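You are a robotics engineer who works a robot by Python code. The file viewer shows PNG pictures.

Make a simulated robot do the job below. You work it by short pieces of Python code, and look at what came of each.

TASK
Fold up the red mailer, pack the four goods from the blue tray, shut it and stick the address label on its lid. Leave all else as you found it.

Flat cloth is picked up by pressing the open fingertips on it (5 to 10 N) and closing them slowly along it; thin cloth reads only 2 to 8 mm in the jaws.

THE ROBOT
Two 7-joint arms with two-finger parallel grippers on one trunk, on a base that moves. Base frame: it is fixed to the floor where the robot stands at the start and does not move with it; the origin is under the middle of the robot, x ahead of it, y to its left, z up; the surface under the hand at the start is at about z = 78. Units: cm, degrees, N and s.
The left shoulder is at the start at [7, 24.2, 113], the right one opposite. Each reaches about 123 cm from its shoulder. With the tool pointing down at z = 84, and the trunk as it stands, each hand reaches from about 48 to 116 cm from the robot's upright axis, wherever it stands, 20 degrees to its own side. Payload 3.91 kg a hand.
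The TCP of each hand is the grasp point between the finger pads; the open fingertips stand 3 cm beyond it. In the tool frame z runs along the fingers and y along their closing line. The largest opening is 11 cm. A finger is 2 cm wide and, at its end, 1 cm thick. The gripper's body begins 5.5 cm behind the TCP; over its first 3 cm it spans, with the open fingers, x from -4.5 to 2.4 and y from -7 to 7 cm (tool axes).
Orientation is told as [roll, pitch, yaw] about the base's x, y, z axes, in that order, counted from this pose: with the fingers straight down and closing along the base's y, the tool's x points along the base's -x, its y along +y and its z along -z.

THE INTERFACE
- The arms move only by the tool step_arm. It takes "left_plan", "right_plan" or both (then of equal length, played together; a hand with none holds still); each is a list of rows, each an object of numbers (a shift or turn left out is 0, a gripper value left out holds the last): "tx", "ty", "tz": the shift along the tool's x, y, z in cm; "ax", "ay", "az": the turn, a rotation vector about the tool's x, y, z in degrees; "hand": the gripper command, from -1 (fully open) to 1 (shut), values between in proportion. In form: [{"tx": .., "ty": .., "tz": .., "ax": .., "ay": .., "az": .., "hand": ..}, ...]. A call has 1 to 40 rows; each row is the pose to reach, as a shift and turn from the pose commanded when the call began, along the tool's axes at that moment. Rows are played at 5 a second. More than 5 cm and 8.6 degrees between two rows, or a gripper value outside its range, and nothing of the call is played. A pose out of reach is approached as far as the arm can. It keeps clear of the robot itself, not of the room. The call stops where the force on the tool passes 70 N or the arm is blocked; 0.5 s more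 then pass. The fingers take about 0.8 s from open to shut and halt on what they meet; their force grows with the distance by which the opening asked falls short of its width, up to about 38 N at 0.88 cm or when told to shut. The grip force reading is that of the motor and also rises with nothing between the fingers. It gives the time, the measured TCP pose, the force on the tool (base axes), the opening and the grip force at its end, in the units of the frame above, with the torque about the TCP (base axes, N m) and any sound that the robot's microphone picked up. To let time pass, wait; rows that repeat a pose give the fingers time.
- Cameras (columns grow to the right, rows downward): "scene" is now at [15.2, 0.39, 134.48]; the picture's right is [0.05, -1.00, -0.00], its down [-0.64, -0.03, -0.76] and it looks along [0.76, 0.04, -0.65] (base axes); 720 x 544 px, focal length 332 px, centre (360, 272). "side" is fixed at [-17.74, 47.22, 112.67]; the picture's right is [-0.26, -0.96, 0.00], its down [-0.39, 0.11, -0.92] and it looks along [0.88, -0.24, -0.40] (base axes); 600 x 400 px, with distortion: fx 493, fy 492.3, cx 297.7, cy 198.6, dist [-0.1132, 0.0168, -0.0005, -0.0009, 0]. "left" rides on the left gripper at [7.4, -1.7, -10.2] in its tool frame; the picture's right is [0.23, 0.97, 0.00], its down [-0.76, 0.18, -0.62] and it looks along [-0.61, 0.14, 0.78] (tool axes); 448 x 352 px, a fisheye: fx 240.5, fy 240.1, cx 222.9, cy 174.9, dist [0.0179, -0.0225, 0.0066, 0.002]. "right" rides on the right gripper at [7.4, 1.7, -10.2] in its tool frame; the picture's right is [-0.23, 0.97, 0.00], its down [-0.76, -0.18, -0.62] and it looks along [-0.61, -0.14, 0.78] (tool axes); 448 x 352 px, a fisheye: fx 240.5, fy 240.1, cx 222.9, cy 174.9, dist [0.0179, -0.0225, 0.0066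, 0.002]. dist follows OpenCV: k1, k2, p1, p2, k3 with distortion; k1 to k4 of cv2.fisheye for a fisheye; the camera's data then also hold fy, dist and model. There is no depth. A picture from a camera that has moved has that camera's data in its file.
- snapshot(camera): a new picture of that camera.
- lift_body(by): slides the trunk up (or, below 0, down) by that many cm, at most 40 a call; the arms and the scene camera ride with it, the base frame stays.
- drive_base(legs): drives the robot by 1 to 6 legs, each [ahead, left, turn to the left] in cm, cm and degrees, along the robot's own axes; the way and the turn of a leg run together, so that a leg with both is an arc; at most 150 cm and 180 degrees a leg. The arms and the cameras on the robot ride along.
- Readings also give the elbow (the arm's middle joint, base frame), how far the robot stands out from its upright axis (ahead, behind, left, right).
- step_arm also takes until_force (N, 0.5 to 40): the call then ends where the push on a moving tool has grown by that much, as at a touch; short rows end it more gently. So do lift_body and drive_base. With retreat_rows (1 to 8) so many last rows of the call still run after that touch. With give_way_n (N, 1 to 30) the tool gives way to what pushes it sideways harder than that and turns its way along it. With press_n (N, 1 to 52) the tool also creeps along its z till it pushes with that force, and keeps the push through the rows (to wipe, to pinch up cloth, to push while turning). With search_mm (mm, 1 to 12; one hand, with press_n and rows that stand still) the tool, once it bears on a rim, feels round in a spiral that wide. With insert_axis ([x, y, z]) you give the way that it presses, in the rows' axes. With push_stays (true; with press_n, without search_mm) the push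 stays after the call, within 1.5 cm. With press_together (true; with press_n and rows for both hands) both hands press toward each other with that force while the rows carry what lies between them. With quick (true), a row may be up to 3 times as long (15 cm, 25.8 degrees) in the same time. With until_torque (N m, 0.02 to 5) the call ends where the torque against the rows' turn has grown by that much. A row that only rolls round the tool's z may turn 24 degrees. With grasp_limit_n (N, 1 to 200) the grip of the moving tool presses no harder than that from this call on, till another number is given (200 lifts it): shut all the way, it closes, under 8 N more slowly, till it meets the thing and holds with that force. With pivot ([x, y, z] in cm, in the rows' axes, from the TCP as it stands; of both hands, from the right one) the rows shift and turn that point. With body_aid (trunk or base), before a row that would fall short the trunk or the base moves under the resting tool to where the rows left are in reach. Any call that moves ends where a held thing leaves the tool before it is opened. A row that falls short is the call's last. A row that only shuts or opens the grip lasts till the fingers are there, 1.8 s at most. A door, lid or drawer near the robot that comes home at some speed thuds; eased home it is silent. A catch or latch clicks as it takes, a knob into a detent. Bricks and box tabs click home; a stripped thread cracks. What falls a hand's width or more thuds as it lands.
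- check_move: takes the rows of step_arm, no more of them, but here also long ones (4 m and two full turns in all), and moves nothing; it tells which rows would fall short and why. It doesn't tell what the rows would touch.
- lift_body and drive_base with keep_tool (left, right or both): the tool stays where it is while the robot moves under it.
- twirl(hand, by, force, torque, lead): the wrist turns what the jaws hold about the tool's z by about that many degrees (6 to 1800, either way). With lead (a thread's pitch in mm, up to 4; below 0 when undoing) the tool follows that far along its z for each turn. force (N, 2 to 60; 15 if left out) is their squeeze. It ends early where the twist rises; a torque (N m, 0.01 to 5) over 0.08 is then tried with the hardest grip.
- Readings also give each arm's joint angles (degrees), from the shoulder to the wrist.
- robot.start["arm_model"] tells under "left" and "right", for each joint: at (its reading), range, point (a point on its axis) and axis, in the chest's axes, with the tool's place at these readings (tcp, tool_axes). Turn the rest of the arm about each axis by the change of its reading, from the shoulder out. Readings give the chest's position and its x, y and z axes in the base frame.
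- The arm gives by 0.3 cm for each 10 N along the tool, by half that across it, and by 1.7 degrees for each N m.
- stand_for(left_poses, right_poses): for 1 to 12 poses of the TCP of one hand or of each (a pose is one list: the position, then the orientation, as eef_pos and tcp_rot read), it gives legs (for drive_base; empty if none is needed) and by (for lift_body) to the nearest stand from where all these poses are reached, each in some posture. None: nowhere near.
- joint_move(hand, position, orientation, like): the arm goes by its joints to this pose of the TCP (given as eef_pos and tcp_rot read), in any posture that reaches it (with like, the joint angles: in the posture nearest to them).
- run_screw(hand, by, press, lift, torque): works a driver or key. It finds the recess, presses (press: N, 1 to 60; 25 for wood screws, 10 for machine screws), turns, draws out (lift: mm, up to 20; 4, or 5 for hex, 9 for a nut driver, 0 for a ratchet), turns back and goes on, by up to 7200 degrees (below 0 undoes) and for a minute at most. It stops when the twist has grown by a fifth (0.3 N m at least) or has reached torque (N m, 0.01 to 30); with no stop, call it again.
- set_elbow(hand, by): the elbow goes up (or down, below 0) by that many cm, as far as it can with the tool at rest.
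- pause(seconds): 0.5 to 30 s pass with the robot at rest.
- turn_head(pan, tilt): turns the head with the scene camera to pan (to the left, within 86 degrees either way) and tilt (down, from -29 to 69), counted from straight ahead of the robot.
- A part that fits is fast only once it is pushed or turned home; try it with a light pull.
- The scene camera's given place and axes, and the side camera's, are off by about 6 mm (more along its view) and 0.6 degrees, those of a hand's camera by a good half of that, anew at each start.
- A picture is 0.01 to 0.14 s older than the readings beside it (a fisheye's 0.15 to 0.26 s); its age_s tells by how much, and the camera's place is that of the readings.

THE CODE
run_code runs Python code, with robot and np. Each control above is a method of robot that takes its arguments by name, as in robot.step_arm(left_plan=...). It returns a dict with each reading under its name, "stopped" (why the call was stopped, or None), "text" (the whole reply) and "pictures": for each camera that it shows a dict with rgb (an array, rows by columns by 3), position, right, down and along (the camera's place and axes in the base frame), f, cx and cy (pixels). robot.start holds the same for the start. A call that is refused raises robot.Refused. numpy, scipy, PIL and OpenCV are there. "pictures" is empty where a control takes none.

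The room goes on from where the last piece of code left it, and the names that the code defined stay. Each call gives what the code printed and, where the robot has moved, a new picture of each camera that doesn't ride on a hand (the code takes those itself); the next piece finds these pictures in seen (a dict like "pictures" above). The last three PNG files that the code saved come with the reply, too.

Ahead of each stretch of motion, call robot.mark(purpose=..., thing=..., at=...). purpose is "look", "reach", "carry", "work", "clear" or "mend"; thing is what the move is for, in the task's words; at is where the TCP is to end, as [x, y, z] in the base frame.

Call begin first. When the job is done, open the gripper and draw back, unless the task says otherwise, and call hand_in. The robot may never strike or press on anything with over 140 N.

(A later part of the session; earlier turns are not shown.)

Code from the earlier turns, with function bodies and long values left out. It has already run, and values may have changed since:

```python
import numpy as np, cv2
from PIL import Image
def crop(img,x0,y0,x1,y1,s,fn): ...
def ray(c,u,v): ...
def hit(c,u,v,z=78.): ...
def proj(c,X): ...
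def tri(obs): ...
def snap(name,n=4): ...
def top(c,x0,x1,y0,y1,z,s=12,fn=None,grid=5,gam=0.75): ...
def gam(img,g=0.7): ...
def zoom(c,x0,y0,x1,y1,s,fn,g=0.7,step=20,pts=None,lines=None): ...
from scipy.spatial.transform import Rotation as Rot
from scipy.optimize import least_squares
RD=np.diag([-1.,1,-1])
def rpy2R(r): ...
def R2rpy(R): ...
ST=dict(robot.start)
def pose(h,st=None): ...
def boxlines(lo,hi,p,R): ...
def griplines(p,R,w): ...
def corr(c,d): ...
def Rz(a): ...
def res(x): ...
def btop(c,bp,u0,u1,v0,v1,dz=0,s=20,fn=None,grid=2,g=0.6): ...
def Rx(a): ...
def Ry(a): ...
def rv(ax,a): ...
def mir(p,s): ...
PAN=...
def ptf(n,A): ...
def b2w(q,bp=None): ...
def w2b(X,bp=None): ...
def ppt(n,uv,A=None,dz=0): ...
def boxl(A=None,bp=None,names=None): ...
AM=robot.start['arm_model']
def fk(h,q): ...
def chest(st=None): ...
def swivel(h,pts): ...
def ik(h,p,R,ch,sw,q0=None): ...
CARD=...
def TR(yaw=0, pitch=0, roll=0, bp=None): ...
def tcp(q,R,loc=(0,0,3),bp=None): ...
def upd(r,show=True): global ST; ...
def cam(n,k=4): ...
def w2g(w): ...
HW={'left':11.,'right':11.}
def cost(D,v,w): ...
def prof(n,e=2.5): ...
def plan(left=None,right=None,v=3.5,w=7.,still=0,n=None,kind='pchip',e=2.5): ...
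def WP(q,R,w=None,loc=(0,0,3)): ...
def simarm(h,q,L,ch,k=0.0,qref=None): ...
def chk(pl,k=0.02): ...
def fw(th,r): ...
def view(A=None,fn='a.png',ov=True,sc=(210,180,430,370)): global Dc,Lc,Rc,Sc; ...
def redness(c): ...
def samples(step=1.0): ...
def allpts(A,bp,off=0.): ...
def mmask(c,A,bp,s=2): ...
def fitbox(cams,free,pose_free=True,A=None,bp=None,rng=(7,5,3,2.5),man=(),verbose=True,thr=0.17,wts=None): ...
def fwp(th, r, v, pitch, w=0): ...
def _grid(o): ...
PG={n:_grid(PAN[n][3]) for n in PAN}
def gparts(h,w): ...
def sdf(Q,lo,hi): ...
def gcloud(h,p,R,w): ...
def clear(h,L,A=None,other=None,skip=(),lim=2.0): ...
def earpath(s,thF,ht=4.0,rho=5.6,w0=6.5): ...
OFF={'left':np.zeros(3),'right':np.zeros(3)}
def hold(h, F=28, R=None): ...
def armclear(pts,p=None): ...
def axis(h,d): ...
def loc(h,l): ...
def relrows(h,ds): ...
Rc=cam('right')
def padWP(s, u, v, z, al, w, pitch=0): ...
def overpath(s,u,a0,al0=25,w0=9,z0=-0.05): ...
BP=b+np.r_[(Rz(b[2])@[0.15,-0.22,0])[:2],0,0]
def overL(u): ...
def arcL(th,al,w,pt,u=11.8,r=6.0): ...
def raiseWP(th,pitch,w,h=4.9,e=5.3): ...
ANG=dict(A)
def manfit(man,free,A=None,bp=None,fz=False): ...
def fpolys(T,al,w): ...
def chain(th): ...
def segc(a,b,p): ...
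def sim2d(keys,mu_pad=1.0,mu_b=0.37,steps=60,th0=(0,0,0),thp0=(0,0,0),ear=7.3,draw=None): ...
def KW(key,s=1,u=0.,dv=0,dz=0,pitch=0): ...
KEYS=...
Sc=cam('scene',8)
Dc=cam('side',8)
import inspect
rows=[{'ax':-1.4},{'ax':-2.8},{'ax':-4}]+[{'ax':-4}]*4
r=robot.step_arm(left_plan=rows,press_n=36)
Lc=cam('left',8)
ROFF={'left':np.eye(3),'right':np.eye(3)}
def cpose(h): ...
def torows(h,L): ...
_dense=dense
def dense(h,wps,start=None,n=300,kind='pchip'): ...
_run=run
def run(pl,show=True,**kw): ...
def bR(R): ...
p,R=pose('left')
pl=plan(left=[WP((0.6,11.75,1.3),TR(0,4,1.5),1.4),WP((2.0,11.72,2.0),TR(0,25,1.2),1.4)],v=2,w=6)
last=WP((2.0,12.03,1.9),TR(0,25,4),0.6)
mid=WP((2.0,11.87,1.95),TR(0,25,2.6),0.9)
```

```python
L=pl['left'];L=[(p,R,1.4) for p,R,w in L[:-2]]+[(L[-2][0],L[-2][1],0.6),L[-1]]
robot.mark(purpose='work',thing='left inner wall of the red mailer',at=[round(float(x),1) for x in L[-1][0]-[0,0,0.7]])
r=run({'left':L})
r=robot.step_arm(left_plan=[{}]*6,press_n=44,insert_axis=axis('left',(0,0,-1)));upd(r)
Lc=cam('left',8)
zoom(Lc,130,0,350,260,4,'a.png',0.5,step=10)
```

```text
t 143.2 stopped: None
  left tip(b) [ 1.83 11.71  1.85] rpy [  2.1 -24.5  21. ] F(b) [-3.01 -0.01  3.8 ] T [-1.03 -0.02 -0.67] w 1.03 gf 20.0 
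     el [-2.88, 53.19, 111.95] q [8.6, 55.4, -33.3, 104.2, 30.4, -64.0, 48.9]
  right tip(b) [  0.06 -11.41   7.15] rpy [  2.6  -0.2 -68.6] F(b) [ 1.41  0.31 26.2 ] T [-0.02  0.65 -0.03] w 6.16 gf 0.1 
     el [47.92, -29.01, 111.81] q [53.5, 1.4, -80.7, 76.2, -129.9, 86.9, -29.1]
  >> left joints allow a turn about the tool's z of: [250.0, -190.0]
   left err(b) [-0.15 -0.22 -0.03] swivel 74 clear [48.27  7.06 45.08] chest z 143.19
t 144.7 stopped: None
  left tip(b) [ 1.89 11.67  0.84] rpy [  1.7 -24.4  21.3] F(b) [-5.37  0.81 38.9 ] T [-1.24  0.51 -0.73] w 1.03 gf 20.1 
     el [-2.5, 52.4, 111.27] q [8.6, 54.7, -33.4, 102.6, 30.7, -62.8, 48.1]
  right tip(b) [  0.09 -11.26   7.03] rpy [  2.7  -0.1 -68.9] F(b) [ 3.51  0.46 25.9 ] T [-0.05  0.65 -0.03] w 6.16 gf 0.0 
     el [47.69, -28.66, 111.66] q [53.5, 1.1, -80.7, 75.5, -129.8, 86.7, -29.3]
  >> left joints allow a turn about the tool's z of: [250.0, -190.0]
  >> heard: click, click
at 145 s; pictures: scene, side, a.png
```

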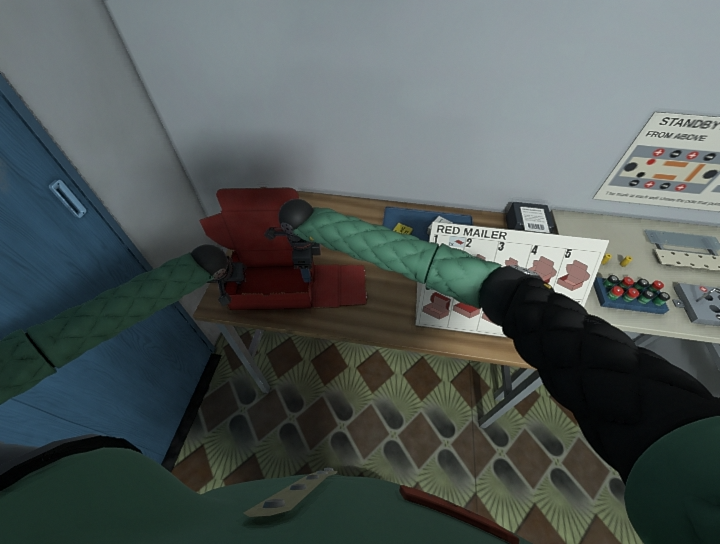

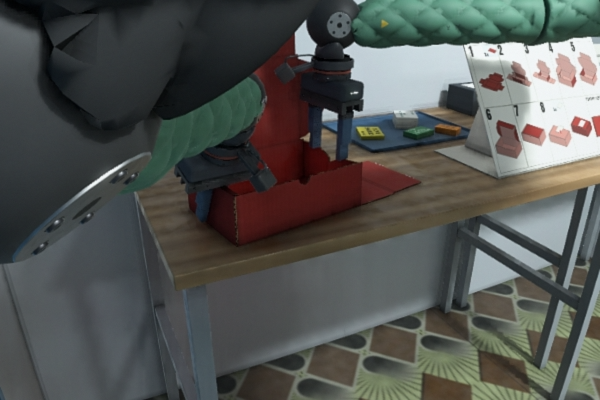

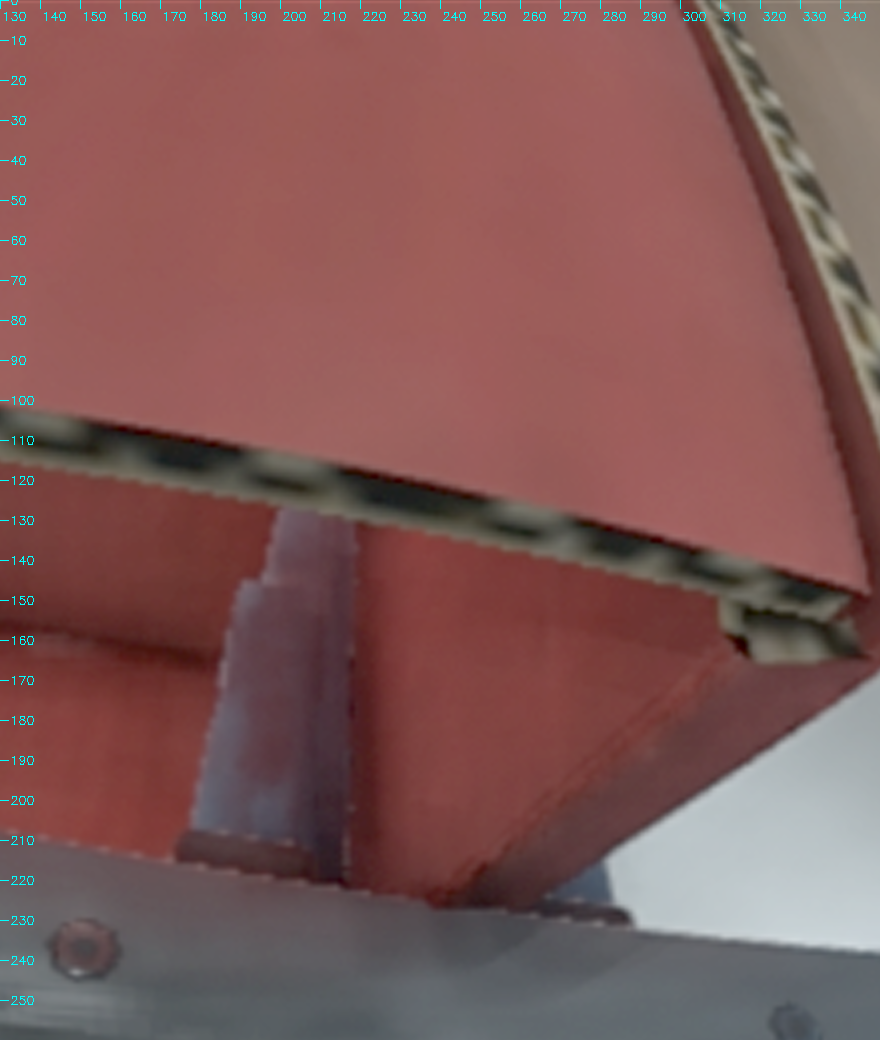

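```python
print(np.array(AM['right']['range']));print(np.array(AM['left']['range']))
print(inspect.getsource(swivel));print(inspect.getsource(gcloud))
t,R,pts,axs=fk('right',ST['right_joint angles']);print(np.round(pts,1),t,np.linalg.norm(pts[3]-pts[1]),np.linalg.norm(pts[5]-pts[3]),np.linalg.norm(t-pts[5]))
view(ANG,'v.png',True)
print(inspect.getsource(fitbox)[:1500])
```

```text
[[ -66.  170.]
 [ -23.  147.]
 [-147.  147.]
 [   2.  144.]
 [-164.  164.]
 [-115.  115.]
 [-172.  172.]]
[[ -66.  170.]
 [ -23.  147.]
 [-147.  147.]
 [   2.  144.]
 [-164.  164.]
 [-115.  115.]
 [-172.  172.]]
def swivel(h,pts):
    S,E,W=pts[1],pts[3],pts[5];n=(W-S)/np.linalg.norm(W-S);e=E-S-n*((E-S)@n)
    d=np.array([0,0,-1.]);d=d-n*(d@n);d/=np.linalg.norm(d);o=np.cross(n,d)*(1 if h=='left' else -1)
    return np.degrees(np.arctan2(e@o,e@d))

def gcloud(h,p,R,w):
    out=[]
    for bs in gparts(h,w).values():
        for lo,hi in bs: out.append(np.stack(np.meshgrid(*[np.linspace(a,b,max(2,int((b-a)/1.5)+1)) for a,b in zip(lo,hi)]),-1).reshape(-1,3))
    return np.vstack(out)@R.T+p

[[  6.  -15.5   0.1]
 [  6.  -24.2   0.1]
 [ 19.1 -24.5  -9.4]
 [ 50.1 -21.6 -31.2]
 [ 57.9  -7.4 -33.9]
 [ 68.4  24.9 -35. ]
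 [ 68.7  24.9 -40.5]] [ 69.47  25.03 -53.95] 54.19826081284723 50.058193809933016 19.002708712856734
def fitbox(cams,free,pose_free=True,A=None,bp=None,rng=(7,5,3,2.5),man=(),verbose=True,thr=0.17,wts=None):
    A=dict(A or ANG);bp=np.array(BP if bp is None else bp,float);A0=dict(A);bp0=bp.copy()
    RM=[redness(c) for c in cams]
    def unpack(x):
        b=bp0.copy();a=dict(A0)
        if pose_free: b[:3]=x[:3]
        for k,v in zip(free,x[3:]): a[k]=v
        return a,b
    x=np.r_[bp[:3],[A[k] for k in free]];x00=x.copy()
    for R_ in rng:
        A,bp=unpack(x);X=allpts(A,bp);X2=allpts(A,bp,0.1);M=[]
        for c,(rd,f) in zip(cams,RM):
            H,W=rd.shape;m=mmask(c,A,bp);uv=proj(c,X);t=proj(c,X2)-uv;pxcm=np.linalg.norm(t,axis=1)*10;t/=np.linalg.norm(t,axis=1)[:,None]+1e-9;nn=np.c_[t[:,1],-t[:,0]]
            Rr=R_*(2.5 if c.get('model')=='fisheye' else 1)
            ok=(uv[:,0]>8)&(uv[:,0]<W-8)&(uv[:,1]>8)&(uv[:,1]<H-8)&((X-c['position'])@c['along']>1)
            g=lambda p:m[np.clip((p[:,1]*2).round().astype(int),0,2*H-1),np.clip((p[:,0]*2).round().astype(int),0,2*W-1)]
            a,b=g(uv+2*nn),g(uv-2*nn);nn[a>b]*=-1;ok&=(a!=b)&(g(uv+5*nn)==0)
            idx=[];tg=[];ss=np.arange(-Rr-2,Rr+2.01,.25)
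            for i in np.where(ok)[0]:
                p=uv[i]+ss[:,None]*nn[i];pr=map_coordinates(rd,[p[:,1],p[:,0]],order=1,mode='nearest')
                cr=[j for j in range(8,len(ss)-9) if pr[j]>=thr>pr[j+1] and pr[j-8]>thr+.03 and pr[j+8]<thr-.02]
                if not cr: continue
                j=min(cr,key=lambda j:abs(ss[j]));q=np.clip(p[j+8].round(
at 145 s; pictures: v.png
```

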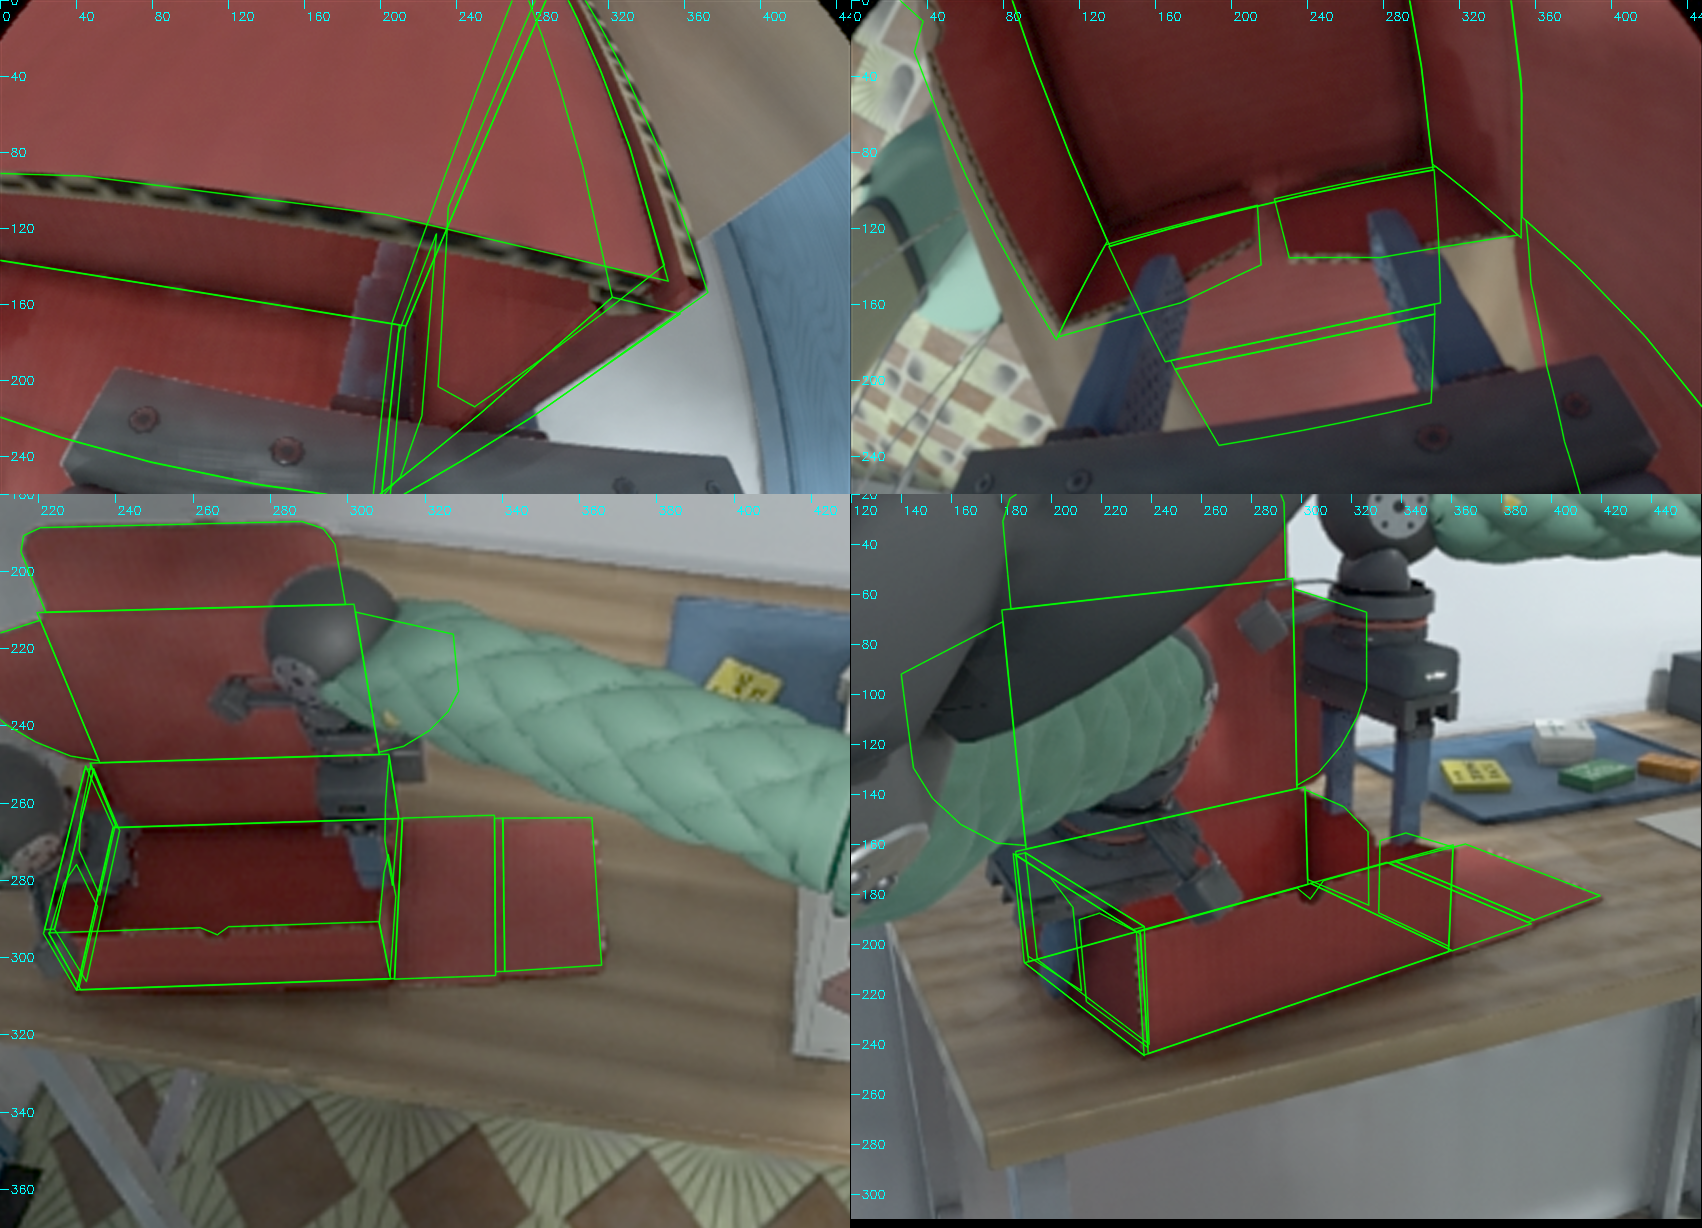

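```python
A_,bp_=fitbox([Sc,Dc],['or','B','lid'],True,ANG,BP)
BP0=BP.copy()
def simpath(h,wps,q0,start,ch,k=0.02,v=3.5,w=7):
    D=_dense(h,wps,start,200);C=cost(D,v,w);N=int(np.ceil(C[-1]))+2
    ix=np.round(np.interp(np.linspace(0,C[-1],N+1)[1:],C,np.arange(200))).astype(int)
    L=[(D[0][i],D[1][i],D[2][i]) for i in ix];o=simarm(h,q0,L,ch,k)
    Q=np.array([x[0] for x in o]);m=np.min([armclear(x[1],l[0]) for x,l in zip(o,L)],0)
    return Q,m,L,o
for bp in [(54.9,31.4,21.3),(56,36,15),(57,36,10),(57,36,0),(57,33,0),(58,35,-10),(57,30,-10)]:
    BP=np.array([*bp,78.25])
    wps=[(pose('right')[0]+[0,0,3],pose('right')[1],5),padWP(-1,0,-29,6,35,1)]+[padWP(-1,0,-26.7,1.0,44,0)]+[KW(k,-1) for k in KEYS[2:]]+[WP((2,-12,1.9),TR(0,25,-4),1)]
    Q,m,L,o=simpath('right',wps,ST['right_joint angles'],pose('right'),chest())
    print(bp,'clear',m,'\n  min',Q.min(0).round(),'max',Q.max(0).round(),'end',Q[-1].round(),'maxstep',np.abs(np.diff(Q,axis=0)).max(0).round())
BP=BP0.copy()
```

```text
fit [54.18 31.25 20.95 78.25] [0.04 0.04 0.16] {'or': (0.5, 0.2), 'B': (87.0, 1.5), 'lid': (-0.6, 2.2)} n [89, 92] rms 1.09
(54.9, 31.4, 21.3) clear [-3.96 55.12 33.07] 
  min [  47.   -2. -117.   69. -133.   46. -164.] max [ 71.  25. -75.  86. -75.  88. -29.] end [  71.   -2. -117.   76. -133.   62.  -90.] maxstep [ 4.  3.  5.  4.  8.  4. 10.]
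(56, 36, 15) clear [-2.26 50.97 35.32] 
  min [  47.   -8. -119.   62. -128.   39. -154.] max [ 72.  23. -78.  86. -80.  88. -29.] end [  72.   -8. -119.   70. -128.   63.  -85.] maxstep [ 4.  3.  4.  4.  7.  5. 10.]
(57, 36, 10) clear [-1.06 51.15 37.27] 
  min [  47.   -9. -119.   62. -128.   34. -146.] max [ 72.  25. -80.  89. -85.  88. -29.] end [  72.   -9. -119.   69. -127.   65.  -81.] maxstep [ 3.  3.  4.  4.  7.  5. 10.]
(57, 36, 0) clear [ 3.59 50.39 38.35] 
  min [  51.   -9. -116.   65. -128.   22. -115.] max [  70.   27.  -80.   97. -106.   88.  -29.] end [  70.   -9. -116.   70. -128.   72.  -73.] maxstep [3. 3. 3. 4. 5. 7. 7.]
(57, 33, 0) clear [ 2.12 53.32 38.35] 
  min [  50.   -5. -115.   70. -130.   22. -117.] max [  69.   30.  -80.   99. -104.   88.  -29.] end [  69.   -5. -115.   74. -130.   73.  -72.] maxstep [3. 3. 3. 4. 5. 7. 7.]
(58, 35, -10) clear [ 8.09 49.7  38.37] 
  min [  46.   -9. -113.   68. -141.   24.  -83.] max [  68.   29.  -80.  104. -112.   88.  -29.] end [  68.   -9. -113.   70. -129.   77.  -65.] maxstep [3. 4. 4. 5. 4. 7. 5.]
(57, 30, -10) clear [ 5.93 54.37 38.38] 
  min [  45.   -3. -112.   76. -141.   23.  -80.] max [  67.   34.  -80.  108. -114.   88.  -29.] end [  67.   -3. -112.   78. -132.   80.  -63.] maxstep [3. 4. 3. 5. 5. 7. 6.]
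at 145 s; pictures: none, as the robot has not moved
```

```python
def flapWP(s,phi,th,a=10.2,d=5.0,w=0.,flip=False,hz=(7.9,7.75)):
    # pinch of a dust flap from the lid's far end; phi lid opening, th flap angle
    Rl=Ry(-(90-phi));q=np.array([hz[0],0,hz[1]])+Rl@np.array([-d*np.sin(np.radians(th)),s*(11+d*np.cos(np.radians(th))),a])
    yaw=-s*(90-th)+(-180 if flip else 0)
    return WP(q,TR(yaw,90-phi,0),w)
def chest_at(x,y,hd,z): return np.array([x+0.6*np.cos(np.radians(hd)),y+0.3,z]),Rz(hd)
def trial(h,wps,ch,sws=(50,70,90),q0=None,lab=''):
    for sw in sws:
        q,e,pts,s_=ik(h,wps[0][0],wps[0][1],ch,sw,np.array(ST[h+'_joint angles'] if q0 is None else q0,float))
        Q,m,L,o=simpath(h,wps[1:],q,wps[0][:2],ch,0.0)
        print(lab,h,'sw',round(s_),'err %.1f'%e,'clear',m.round(1),'min',Q.min(0).round().astype(int),'max',Q.max(0).round().astype(int))
for bp in [(58,35,-8),(60,33,10)]:
  for st in [(-6,-15.8,9.6,143),(6,-10,10,143)]:
    BP=np.array([*bp,78.25]);print('---',bp,st);ch=chest_at(*st)
    for h,s,fl in[('left',1,False),('right',-1,False),('right',-1,True)]:
        wps=[flapWP(s,90,t,flip=fl) for t in(0,30,60,97)]+[flapWP(s,p,97,flip=fl) for p in(65,42)]
        trial(h,wps,ch,(45,70),lab='flip' if fl else '')
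BP=BP0.copy()
```

```text
--- (58, 35, -8) (-6, -15.8, 9.6, 143)
 left sw 45 err 0.0 clear [49.5 19.4 24.5] min [   0   15  -20   78   24 -115  -93] max [ 34  38  21 104  43 -69 -11]
 left sw 70 err 0.0 clear [49.5  4.2 24.5] min [ -1  50 -49  78  49 -96 -83] max [ 46  60 -19 104  64 -33  15]
 right sw 101 err 1.1 clear [19.4 45.7 34.5] min [  80  -19 -129   75 -132   70 -168] max [  84    3 -106   84  -94   85  -36]
 right sw 104 err 1.1 clear [19.9 45.7 34.5] min [  82  -21 -132   75 -129   69 -168] max [  86    2 -109   84  -92   82  -34]
flip right sw 45 err 0.0 clear [13.7 45.7 34.5] min [  34  -14  -75   75 -197   99   -4] max [  48   -1  -46   84 -137  111   94]
flip right sw 70 err 0.0 clear [13.8 45.7 34.5] min [  54   -7  -98   75 -170   90    7] max [  63    4  -71   84 -117  101  116]
--- (58, 35, -8) (6, -10, 10, 143)
 left sw 45 err 0.0 clear [49.5 14.  24.5] min [ -11    6  -11  100   20 -122  -86] max [ 19  39  28 119  43 -73 -12]
 left sw 70 err 0.0 clear [49.5  1.7 24.5] min [ -24   52  -37  100   42 -100  -74] max [ 30  57   0 119  62 -37  19]
 right sw 58 err 0.0 clear [ 5.3 45.7 34.5] min [  36   -2  -92   96 -186  101 -166] max [  51   10  -61  100 -127  114  -70]
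 right sw 70 err 0.0 clear [ 4.9 45.7 34.5] min [  47   -3 -101   96 -172   93 -160] max [  60   12  -72  100 -119  112  -58]
flip right sw 45 err 0.0 clear [ 6.7 45.7 34.5] min [  26   -8  -81   96 -201  109    7] max [  42    7  -50  100 -137  119   97]
flip right sw 70 err 0.0 clear [ 4.9 45.7 34.5] min [  47   -3 -101   96 -172   93   20] max [  60   12  -72  100 -119  112  122]
--- (60, 33, 10) (-6, -15.8, 9.6, 143)
 left sw 45 err 0.0 clear [48.4 18.2 27.5] min [  -5   15  -16   83   22 -116  -75] max [ 30  39  15 111  43 -61   6]
 left sw 70 err 0.0 clear [48.4  5.5 27.5] min [ -3  50 -45  83  19 -97 -64] max [ 42  58 -20 111  64 -44  50]
 right sw 129 err 9.4 clear [22.5 54.2 27.6] min [  93  -46 -168   68 -121   23 -197] max [ 113   -5 -126   89  -60   58   -8]
 right sw 130 err 9.4 clear [22.6 54.2 27.6] min [  93  -48 -169   68 -121   22 -197] max [ 113   -5 -127   89  -60   57   -7]
flip right sw 45 err 0.0 clear [11.6 54.2 27.6] min [  30  -13  -67   68 -197   83  -28] max [  52   -1  -44   89 -138  108   74]
flip right sw 70 err 0.0 clear [12.6 54.2 27.6] min [  51   -4  -92   68 -176   85  -19] max [  65    3  -70   89 -116   97   98]
--- (60, 33, 10) (6, -10, 10, 143)
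 left sw 45 err 0.0 clear [48.4 13.4 27.5] min [ -17    7   -7  103   18 -124  -69] max [ 15  40  19 125  43 -62   5]
 left sw 70 err 0.0 clear [48.4  2.6 27.5] min [ -23   46  -33  103   13 -103  -55] max [ 25  58  -4 125  62 -48  43]
 right sw 124 err 4.0 clear [22.7 54.2 27.6] min [  96  -27 -147   91 -135   45 -178] max [ 104    3 -126  104  -80   69  -16]
 right sw 124 err 4.0 clear [22.7 54.2 27.6] min [  96  -28 -148   91 -134   44 -179] max [ 106    2 -126  104  -79   68  -15]
flip right sw 45 err 0.0 clear [ 5.  54.2 27.6] min [  22   -8  -72   91 -202   91  -17] max [  44    6  -47  104 -137  118   77]
flip right sw 70 err 0.0 clear [ 4.9 54.2 27.6] min [  47    4  -96   91 -182   92   -6] max [  61   11  -70  104 -118  104  102]
at 145 s; pictures: none, as the robot has not moved
```

```python
BP=np.array([54.85,31.4,21.0,78.25]);BP0=BP.copy()
BP1=np.array([58.,34.,-8.,78.25])
pL,RL=pose('left');RL=bR(Rx(-1.3))@RL   # hand as it sits with the wall square in the pads
def boxT(bp,tilt=0,lift=0):
    R=Rz(bp[2])@Rx(-tilt);piv=np.array([0,12.2,-0.25]);return R,np.array([bp[0],bp[1],bp[3]+lift])+Rz(bp[2])@piv-R@piv
R0,t0=boxT(BP0);relp=R0.T@(pL-t0);relR=R0.T@RL;print(relp,R2rpy(relR))
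def handfor(T): return (T[1]+T[0]@relp,T[0]@relR,0.6)
def clear2(h,L,Ts,A,other=None,skip=(),lim=2.5):
    o='left' if h=='right' else 'right';best={}
    for i,(p,R,w) in enumerate(L):
        T=Ts[min(i,len(Ts)-1)];a=A(i) if callable(A) else A
        C={n:ppt(n,PG[n],a)@T[0].T+T[1] for n in PAN if n not in skip}
        C['otherhand']=gcloud(o,*(other[min(i,len(other)-1)] if other else (*pose(o),HW[o])));C['card']=CARD
        for n,X in C.items():
            Q=(X-p)@R
            for k,bs in gparts(h,w).items():
                d=min(sdf(Q,*b).min() for b in bs)
                if d<best.get((k,n),(lim,))[0]: best[(k,n)]=(round(float(d),2),i)
        z=gcloud(h,p,R,w)[:,2].min()-78
        if z<best.get(('low','z'),(lim,))[0]: best[('low','z')]=(round(float(z),2),i)
    print(h,len(L),'near:',best)
OFF['left']=Rz(BP[2])@np.array([0.05,0.25,-1.45]);ROFF['left']=bR(Rx(2.2))
N=17;s=np.r_[0,0,prof(13,3),1,1]
Ts=[]
for i in range(N):
    bp=BP0+(BP1-BP0)*s[i];lift=[-0.6,0,0.4,0.7][i] if i<4 else (0.8 if i<12 else [0.6,0.4,0.25,0.15,0.15][i-12])
    Ts.append(boxT(bp,5.2*np.clip((i-1.5)/9,0,1),lift))
Ll=[handfor(T) for T in Ts]
w1=WP((0,-11.8,10.3),TR(-88,3,0),6.0)
w2=WP((-3,-19,11.5),TR(-68,3,8),3.5)
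BP=BP1.copy()
w3=WP((1,-27,8.5),TR(-12,0,32),0.8)
w4=padWP(-1,0,-30.6,3.2,45,0)
w5=padWP(-1,0,-29.8,1.4,46,0)
BP=BP0.copy()
pl=plan(right=[w1,w2,w3,w4,w5],n=N,e=2);pl['left']=Ll
chk(pl);clear2('right',pl['right'],Ts,ANG,Ll)
print(np.array([[np.linalg.norm(b[0]-a[0]),np.degrees(Rot.from_matrix(b[1]@a[1].T).magnitude())] for a,b in zip(pl['right'],pl['right'][1:])]).max(0))
print([np.round(Ts[i][0].T@(pl['right'][i][0]+pl['right'][i][1]@[0,0,3]-Ts[i][1]),1) for i in range(N)])
```

```text
[ 0.64 11.53  3.57] [  0.27 -24.39   0.89]
{'right': 17, 'left': 17} every row is in reach
   right clear card/leftwall/backwall [ 4.61 56.02 38.36] q [  47.   32.  -90.   99. -132.   28.  -88.] max|j6| 87.0 sw 77.0
   left clear card/leftwall/backwall [48.39  7.82 35.1 ] q [ 21.  52. -37.  85.  60. -54.   1.] max|j6| 62.0 sw 72.0
right 17 near: {('f-', 'fer'): (0.03, 0), ('f+', 'ber'): (0.19, 0), ('f+', 'ir'): (1.95, 15), ('low', 'z'): (0.93, 16)}
[2.68 5.95]
[array([  0.2, -11.3,   7.4]), array([  0.1, -11.5,   9. ]), array([ -0.4, -13. ,  10.3]), array([ -1.1, -15.4,  10.1]), array([ -1.4, -17.7,   9.8]), array([ -1.5, -19.9,   9.6]), array([ -1.3, -21.6,   9.1]), array([ -1.3, -22.8,   8.3]), array([ -1.2, -23.8,   7.5]), array([ -1.1, -24.8,   6.5]), array([ -0.9, -25.8,   5.4]), array([ -0.5, -27. ,   4.3]), array([ -0.1, -28.3,   3.4]), array([  0.1, -29.7,   2.1]), array([  0. , -30.7,  -0. ]), array([ -0. , -30.2,  -2. ]), array([  0. , -29.8,  -2.6])]
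at 145 s; pictures: scene, side
```

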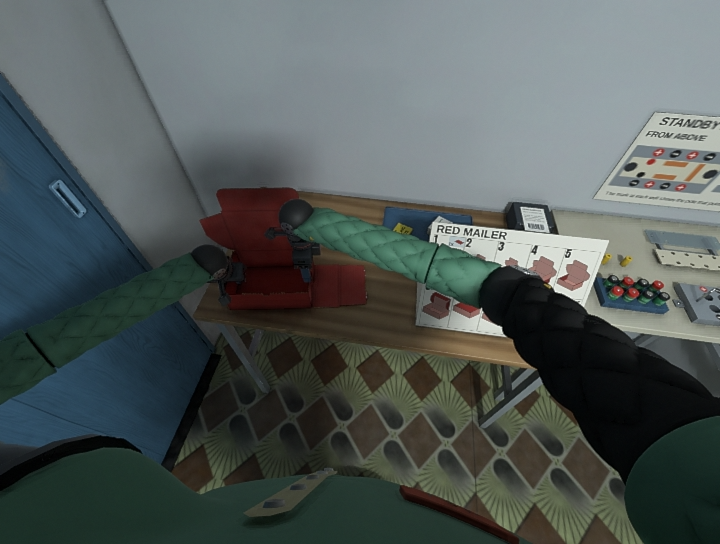

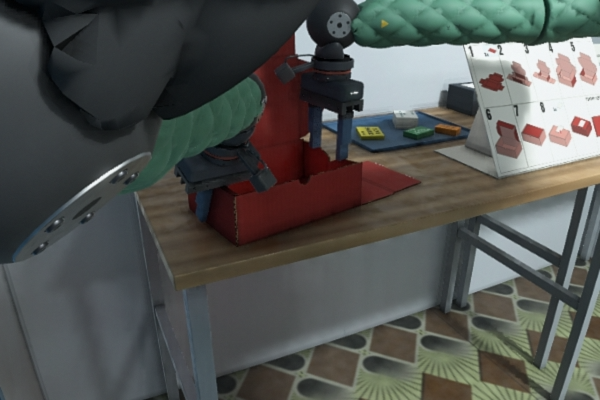

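```python
robot.mark(purpose='reach',thing='right side wing of the red mailer',at=[round(float(x),1) for x in pl['right'][-1][0]])
r=run(pl)
BP=BP1.copy()
def Tnow():
    p,R=pose('left');Rb=R@relR.T;return Rb,p-Rb@relp
def boxlT(T,A=None,names=None): return [ppt(n,PAN[n][3]+PAN[n][3][:1],A)@T[0].T+T[1] for n in (names or PAN)]
def view2(ln,fn='v.png',sc=(210,180,430,370)):
    global Sc,Lc,Rc,Dc
    Sc=cam('scene');Lc=cam('left');Rc=cam('right');Dc=cam('side')
    a=np.hstack([zoom(Lc,0,0,448,260,1.9,None,0.6,lines=ln,step=40),zoom(Rc,0,0,448,260,1.9,None,0.6,lines=ln,step=40)])
    s1=zoom(Sc,*sc,850/(sc[2]-sc[0]),None,0.6,lines=ln);s2=zoom(Dc,160,20,500,310,2.5,None,0.7,lines=ln)
    H=max(s1.shape[0],s2.shape[0]);b=np.zeros((H,a.shape[1],3),np.uint8);b[:s1.shape[0],:s1.shape[1]]=s1;b[:s2.shape[0],851:851+s2.shape[1]]=s2
    Image.fromarray(np.vstack([a,b])).save(fn)
T=Tnow();print(T[1],R2rpy(T[0]@RD))
view2(boxlT(T))
```

```text
t 148.5 stopped: None
  left tip(b) [11.15 10.69  1.04] rpy [ -5.2 -23.7  -3.5] F(b) [0.24 1.19 2.9 ] T [ 0.29  0.26 -0.01] w 0.92 gf 15.5 
     el [3.89, 53.44, 112.81] q [20.7, 54.0, -38.5, 87.9, 59.0, -53.2, 4.5]
  right tip(b) [-10.48 -25.03   1.19] rpy [46.3 -0.8 -7.8] F(b) [ 0.19 -0.61 -0.7 ] T [-0.03 -0.01  0.  ] w 0.01 gf 28.4 
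     el [40.77, -59.0, 108.03] q [41.9, 32.7, -84.5, 101.3, -134.4, 31.5, -91.3]
  >> left joints allow a turn about the tool's z of: [180.0, -230.0]
  >> right joints allow a turn about the tool's z of: [250.0, -130.0]
   right err(b) [ 0.07 -0.26 -0.22] swivel 71 clear [ 4.7  78.2  48.48] chest z 143.08
   left err(b) [-0.02  0.06  0.01] swivel 74 clear [52.31  8.62 35.37] chest z 143.08
[58.22 34.08 79.49] [-5.02  0.51 -6.64]
at 149 s; pictures: scene, side, v.png
```

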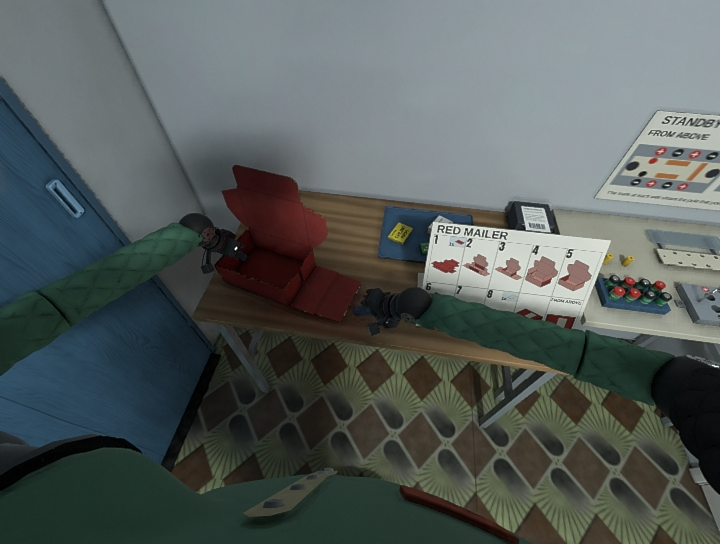

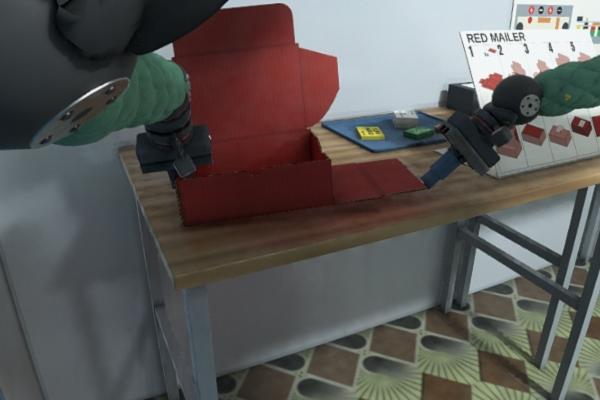

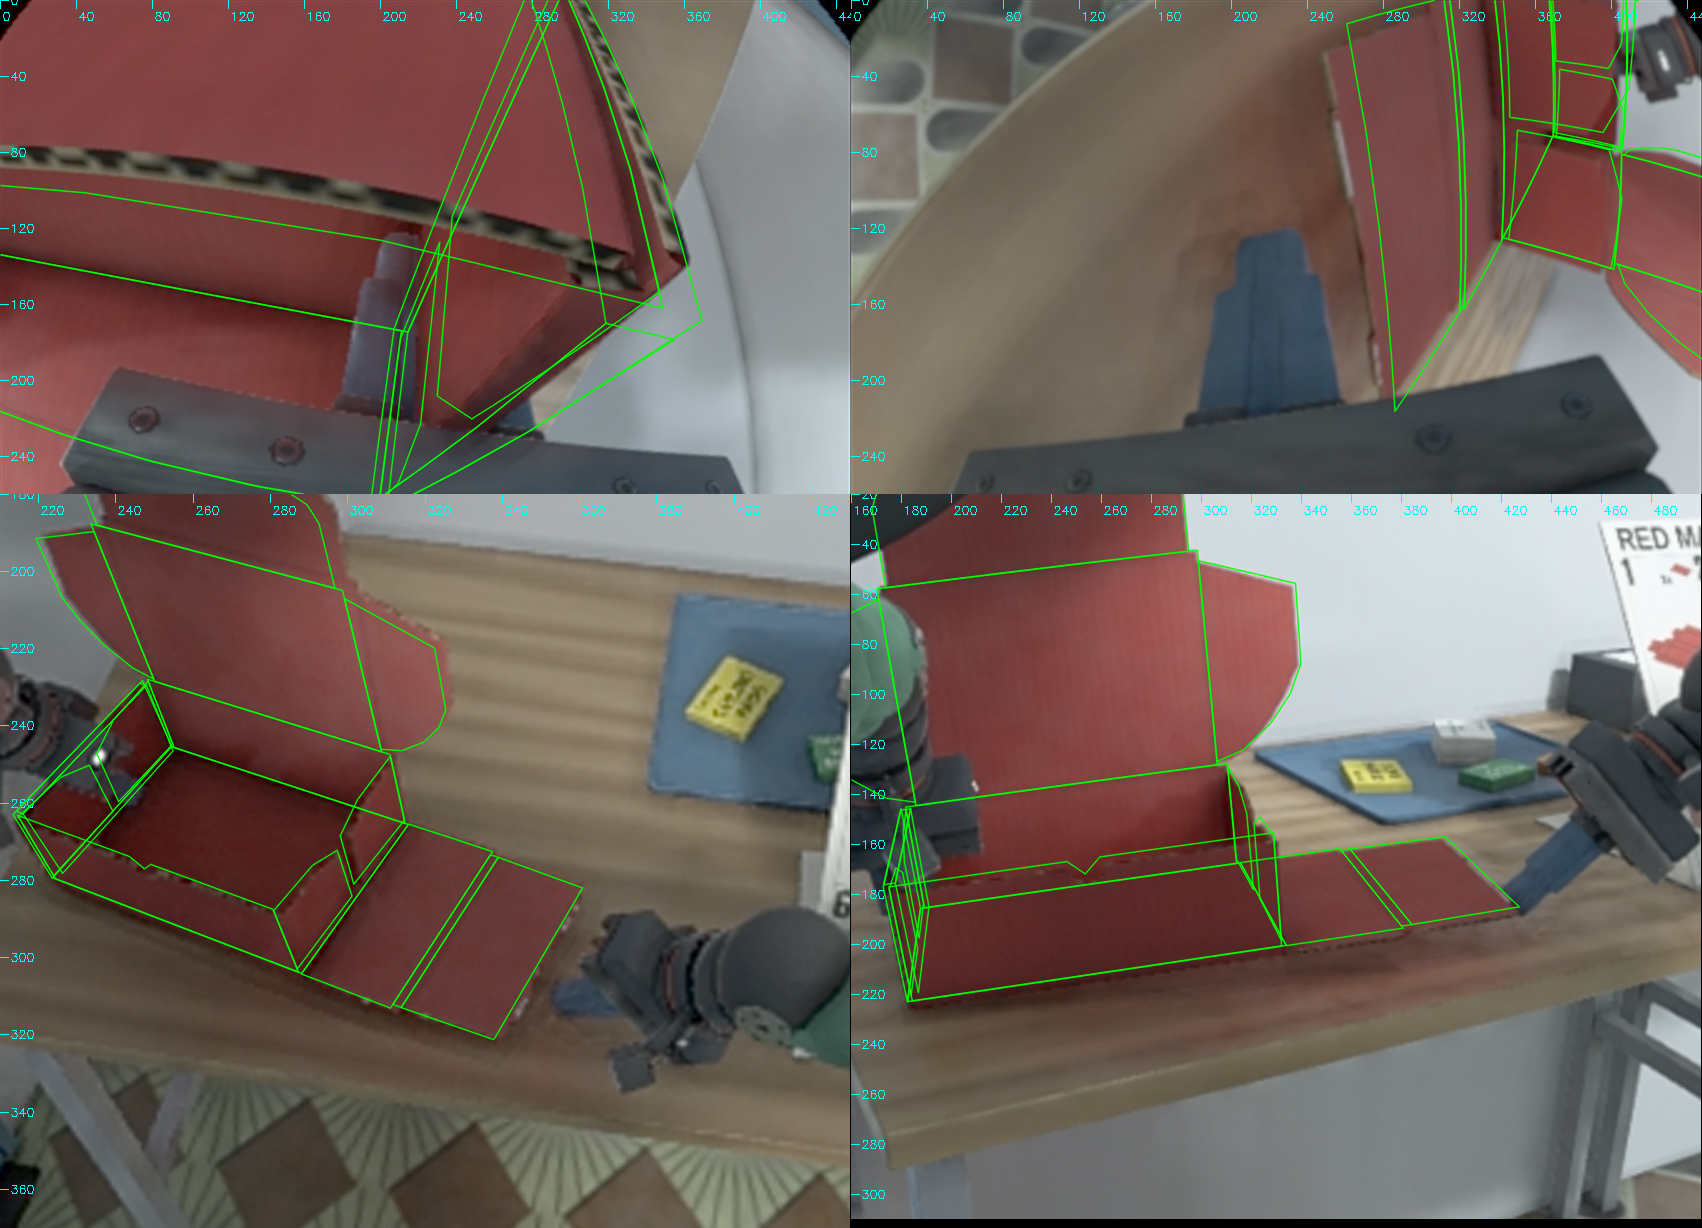

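```python
zoom(Rc,220,0,448,230,4.5,'a.png',0.6,step=10)
zoom(Sc,270,235,375,335,10,'b.png',0.6,step=10)
zoom(Dc,290,110,450,220,7,'c.png',0.6,step=10)
```

```text
at 149 s; pictures: a.png, b.png, c.png
```

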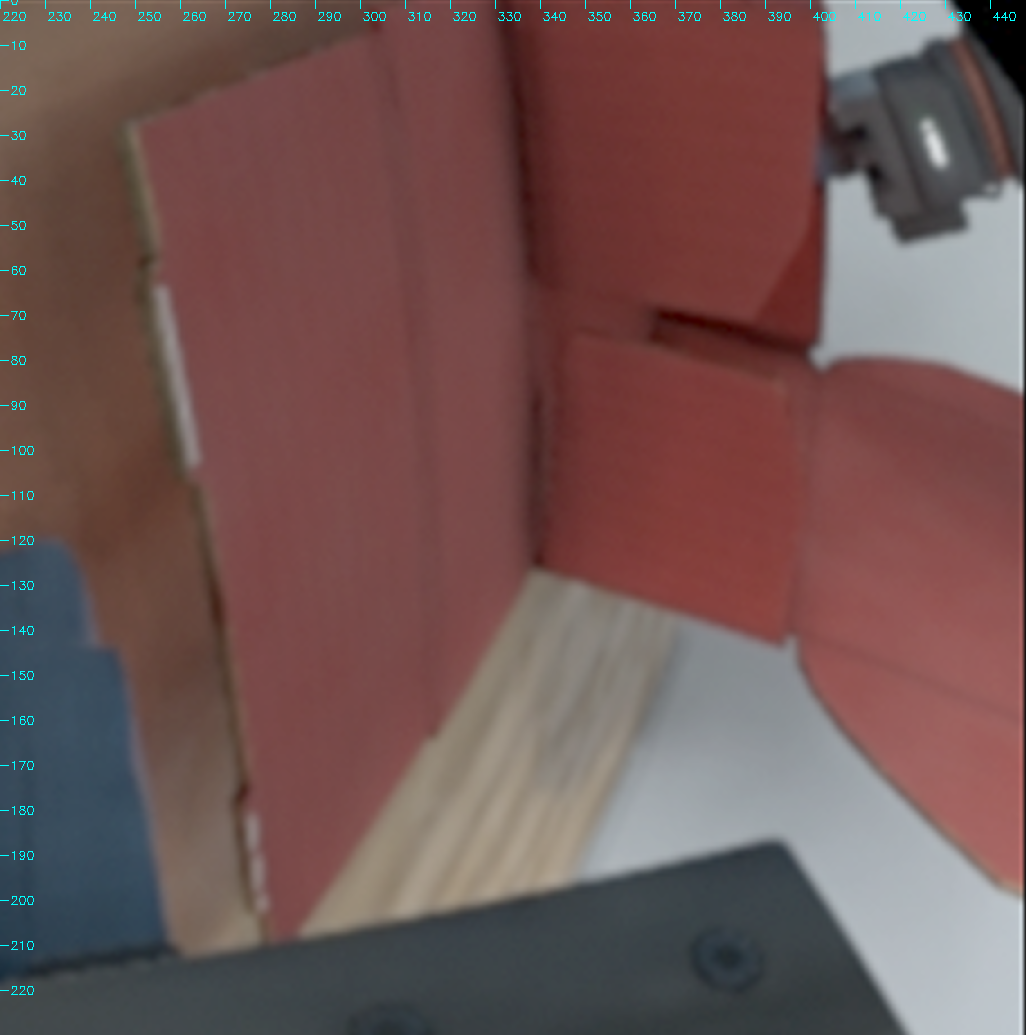

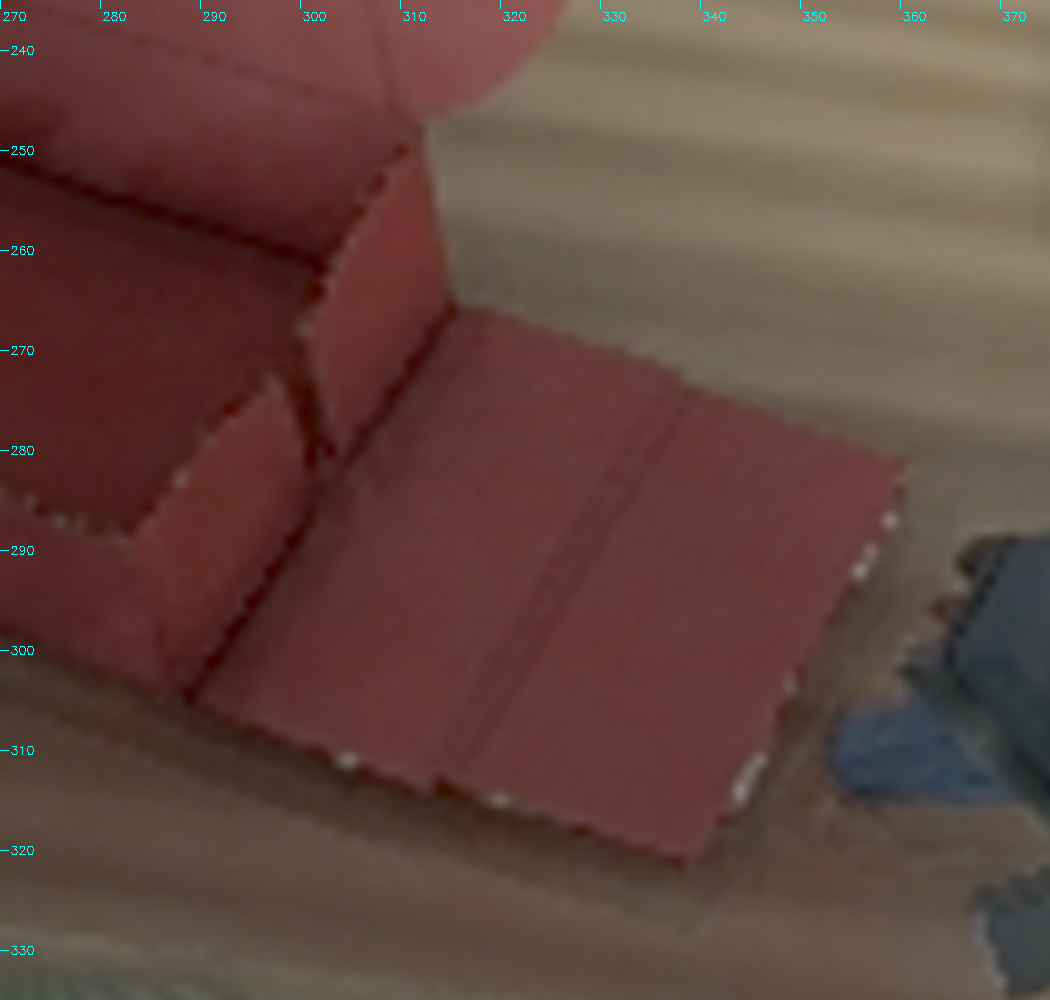

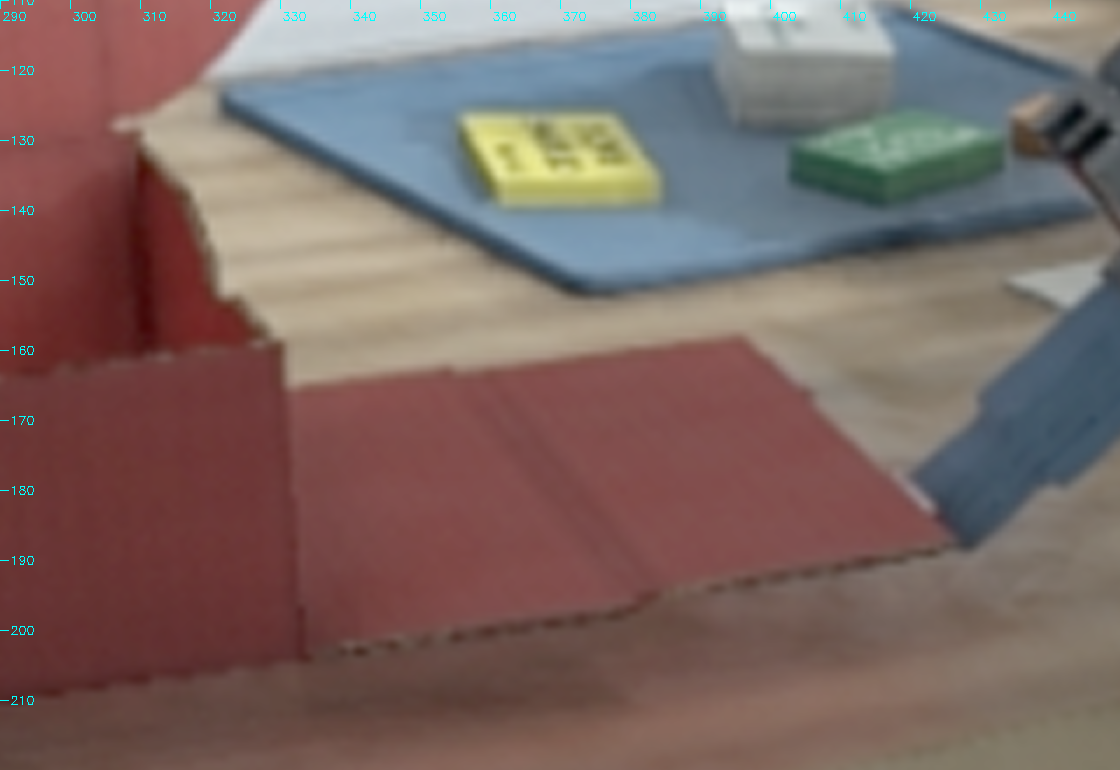

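```python
def fit6(man,T0,free,A,wt=None):
    def un(x):
        a=dict(A);a.update(zip(free,x[6:]));return (Rot.from_rotvec(np.radians(x[3:6])).as_matrix()@T0[0],T0[1]+x[:3]),a
    def res(x):
        T,a=un(x);return np.r_[np.concatenate([(proj(c,ppt(n,p,a)@T[0].T+T[1])[0]-px)*(1 if c.get('model')=='fisheye' else 1.) for c,n,p,px in man]),x[:6]/[1,1,1,2,2,2],(x[6:]-[A[k] for k in free])/10]
    s=least_squares(res,np.r_[np.zeros(6),[A[k] for k in free]],loss='soft_l1');T,a=un(s.x)
    print('T',T[1],R2rpy(T[0]@RD),{k:round(float(a[k]),1) for k in free},'res',s.fun[:2*len(man)].round(1));return T,a
man=[(Rc,'ir',(-7.35,-28),(249.5,27.5)),(Rc,'base',(7.95,-12.05),(339,126)),(Rc,'B',(15.65,-11.75),(395,143.5)),(Rc,'or',(7.95,-19.8),(316,164.5)),(Rc,'ber',(8.3,-19.25),(346.5,73.5)),
(Sc,'ir',(-7.35,-28),(339,321.3)),(Sc,'ir',(7.35,-28),(360.8,280.8)),(Sc,'base',(-7.95,-12.05),(289,304.5)),(Sc,'base',(7.95,-12.05),(315,265)),(Sc,'B',(15.65,-11.75),(311.8,248)),(Sc,'F',(-15.55,-11.75),(283,289)),(Sc,'fer',(-13.8,-19.25),(297.5,272.5)),(Sc,'ber',(13.85,-19.25),(300,267.5)),
(Dc,'ir',(-7.35,-28),(426.5,187.5)),(Dc,'ir',(7.35,-28),(396.5,158)),(Dc,'base',(-7.95,-12.05),(333,204)),(Dc,'F',(-15.55,-11.75),(330,158.5)),(Dc,'B',(15.65,-11.75),(309.5,129.5)),
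(Lc,'F',(-15.55,11.75),(334,133)),(Lc,'ol',(-7.95,19.8),(357,137))]
T1,A1=fit6(man,T,['or','ir','B','F','fer','ber'],ANG)
print('wing edge',w2b(ppt('ir',[(-7.35,-28),(0,-28),(7.35,-28)],A1)@T1[0].T+T1[1]));print('left foot',w2b(np.array([[-7.9,12.05,0],[7.9,12.05,0]])@T1[0].T+T1[1]))
print('tipR',loc('right',(0,0,3)),'tipL in box',T1[0].T@(pose('left')[0]+pose('left')[1]@[0,0,3]-T1[1]),R2rpy(T1[0].T@pose('left')[1]))
```

```text
T [58.45 34.06 78.98] [-4.22 -0.2  -5.62] {'or': -0.6, 'ir': 3.1, 'B': 85.4, 'F': 90.9, 'fer': 91.5, 'ber': 88.1} res [ 0.1 -0.1 -0.6  1.7  1.1  0.6  0.3 -0.7  0.  -1.   0.5 -0.7  0.5  0.3  0.6  0.1  1.2  0.4  0.1 -0.8 -0.4 -0.7  0.1 -0.   0.5  0.8 -0.7 -0.  -1.1  0.6  1.2 -0.3 -0.2
  0.6  0.1  0.3  0.   0.  -0.  -0. ]
wing edge [[ -5.76 -28.06   3.01]
 [  1.59 -27.76   3.03]
 [  8.93 -27.45   3.06]]
left foot [[-7.95 11.8  -0.19]
 [ 7.83 12.45 -0.13]]
tipR [  0.21 -29.99   1.19] tipL in box [ 1.86 11.5   1.16] [ -0.59 -23.59   0.28]
at 149 s; pictures: none, as the robot has not moved
```

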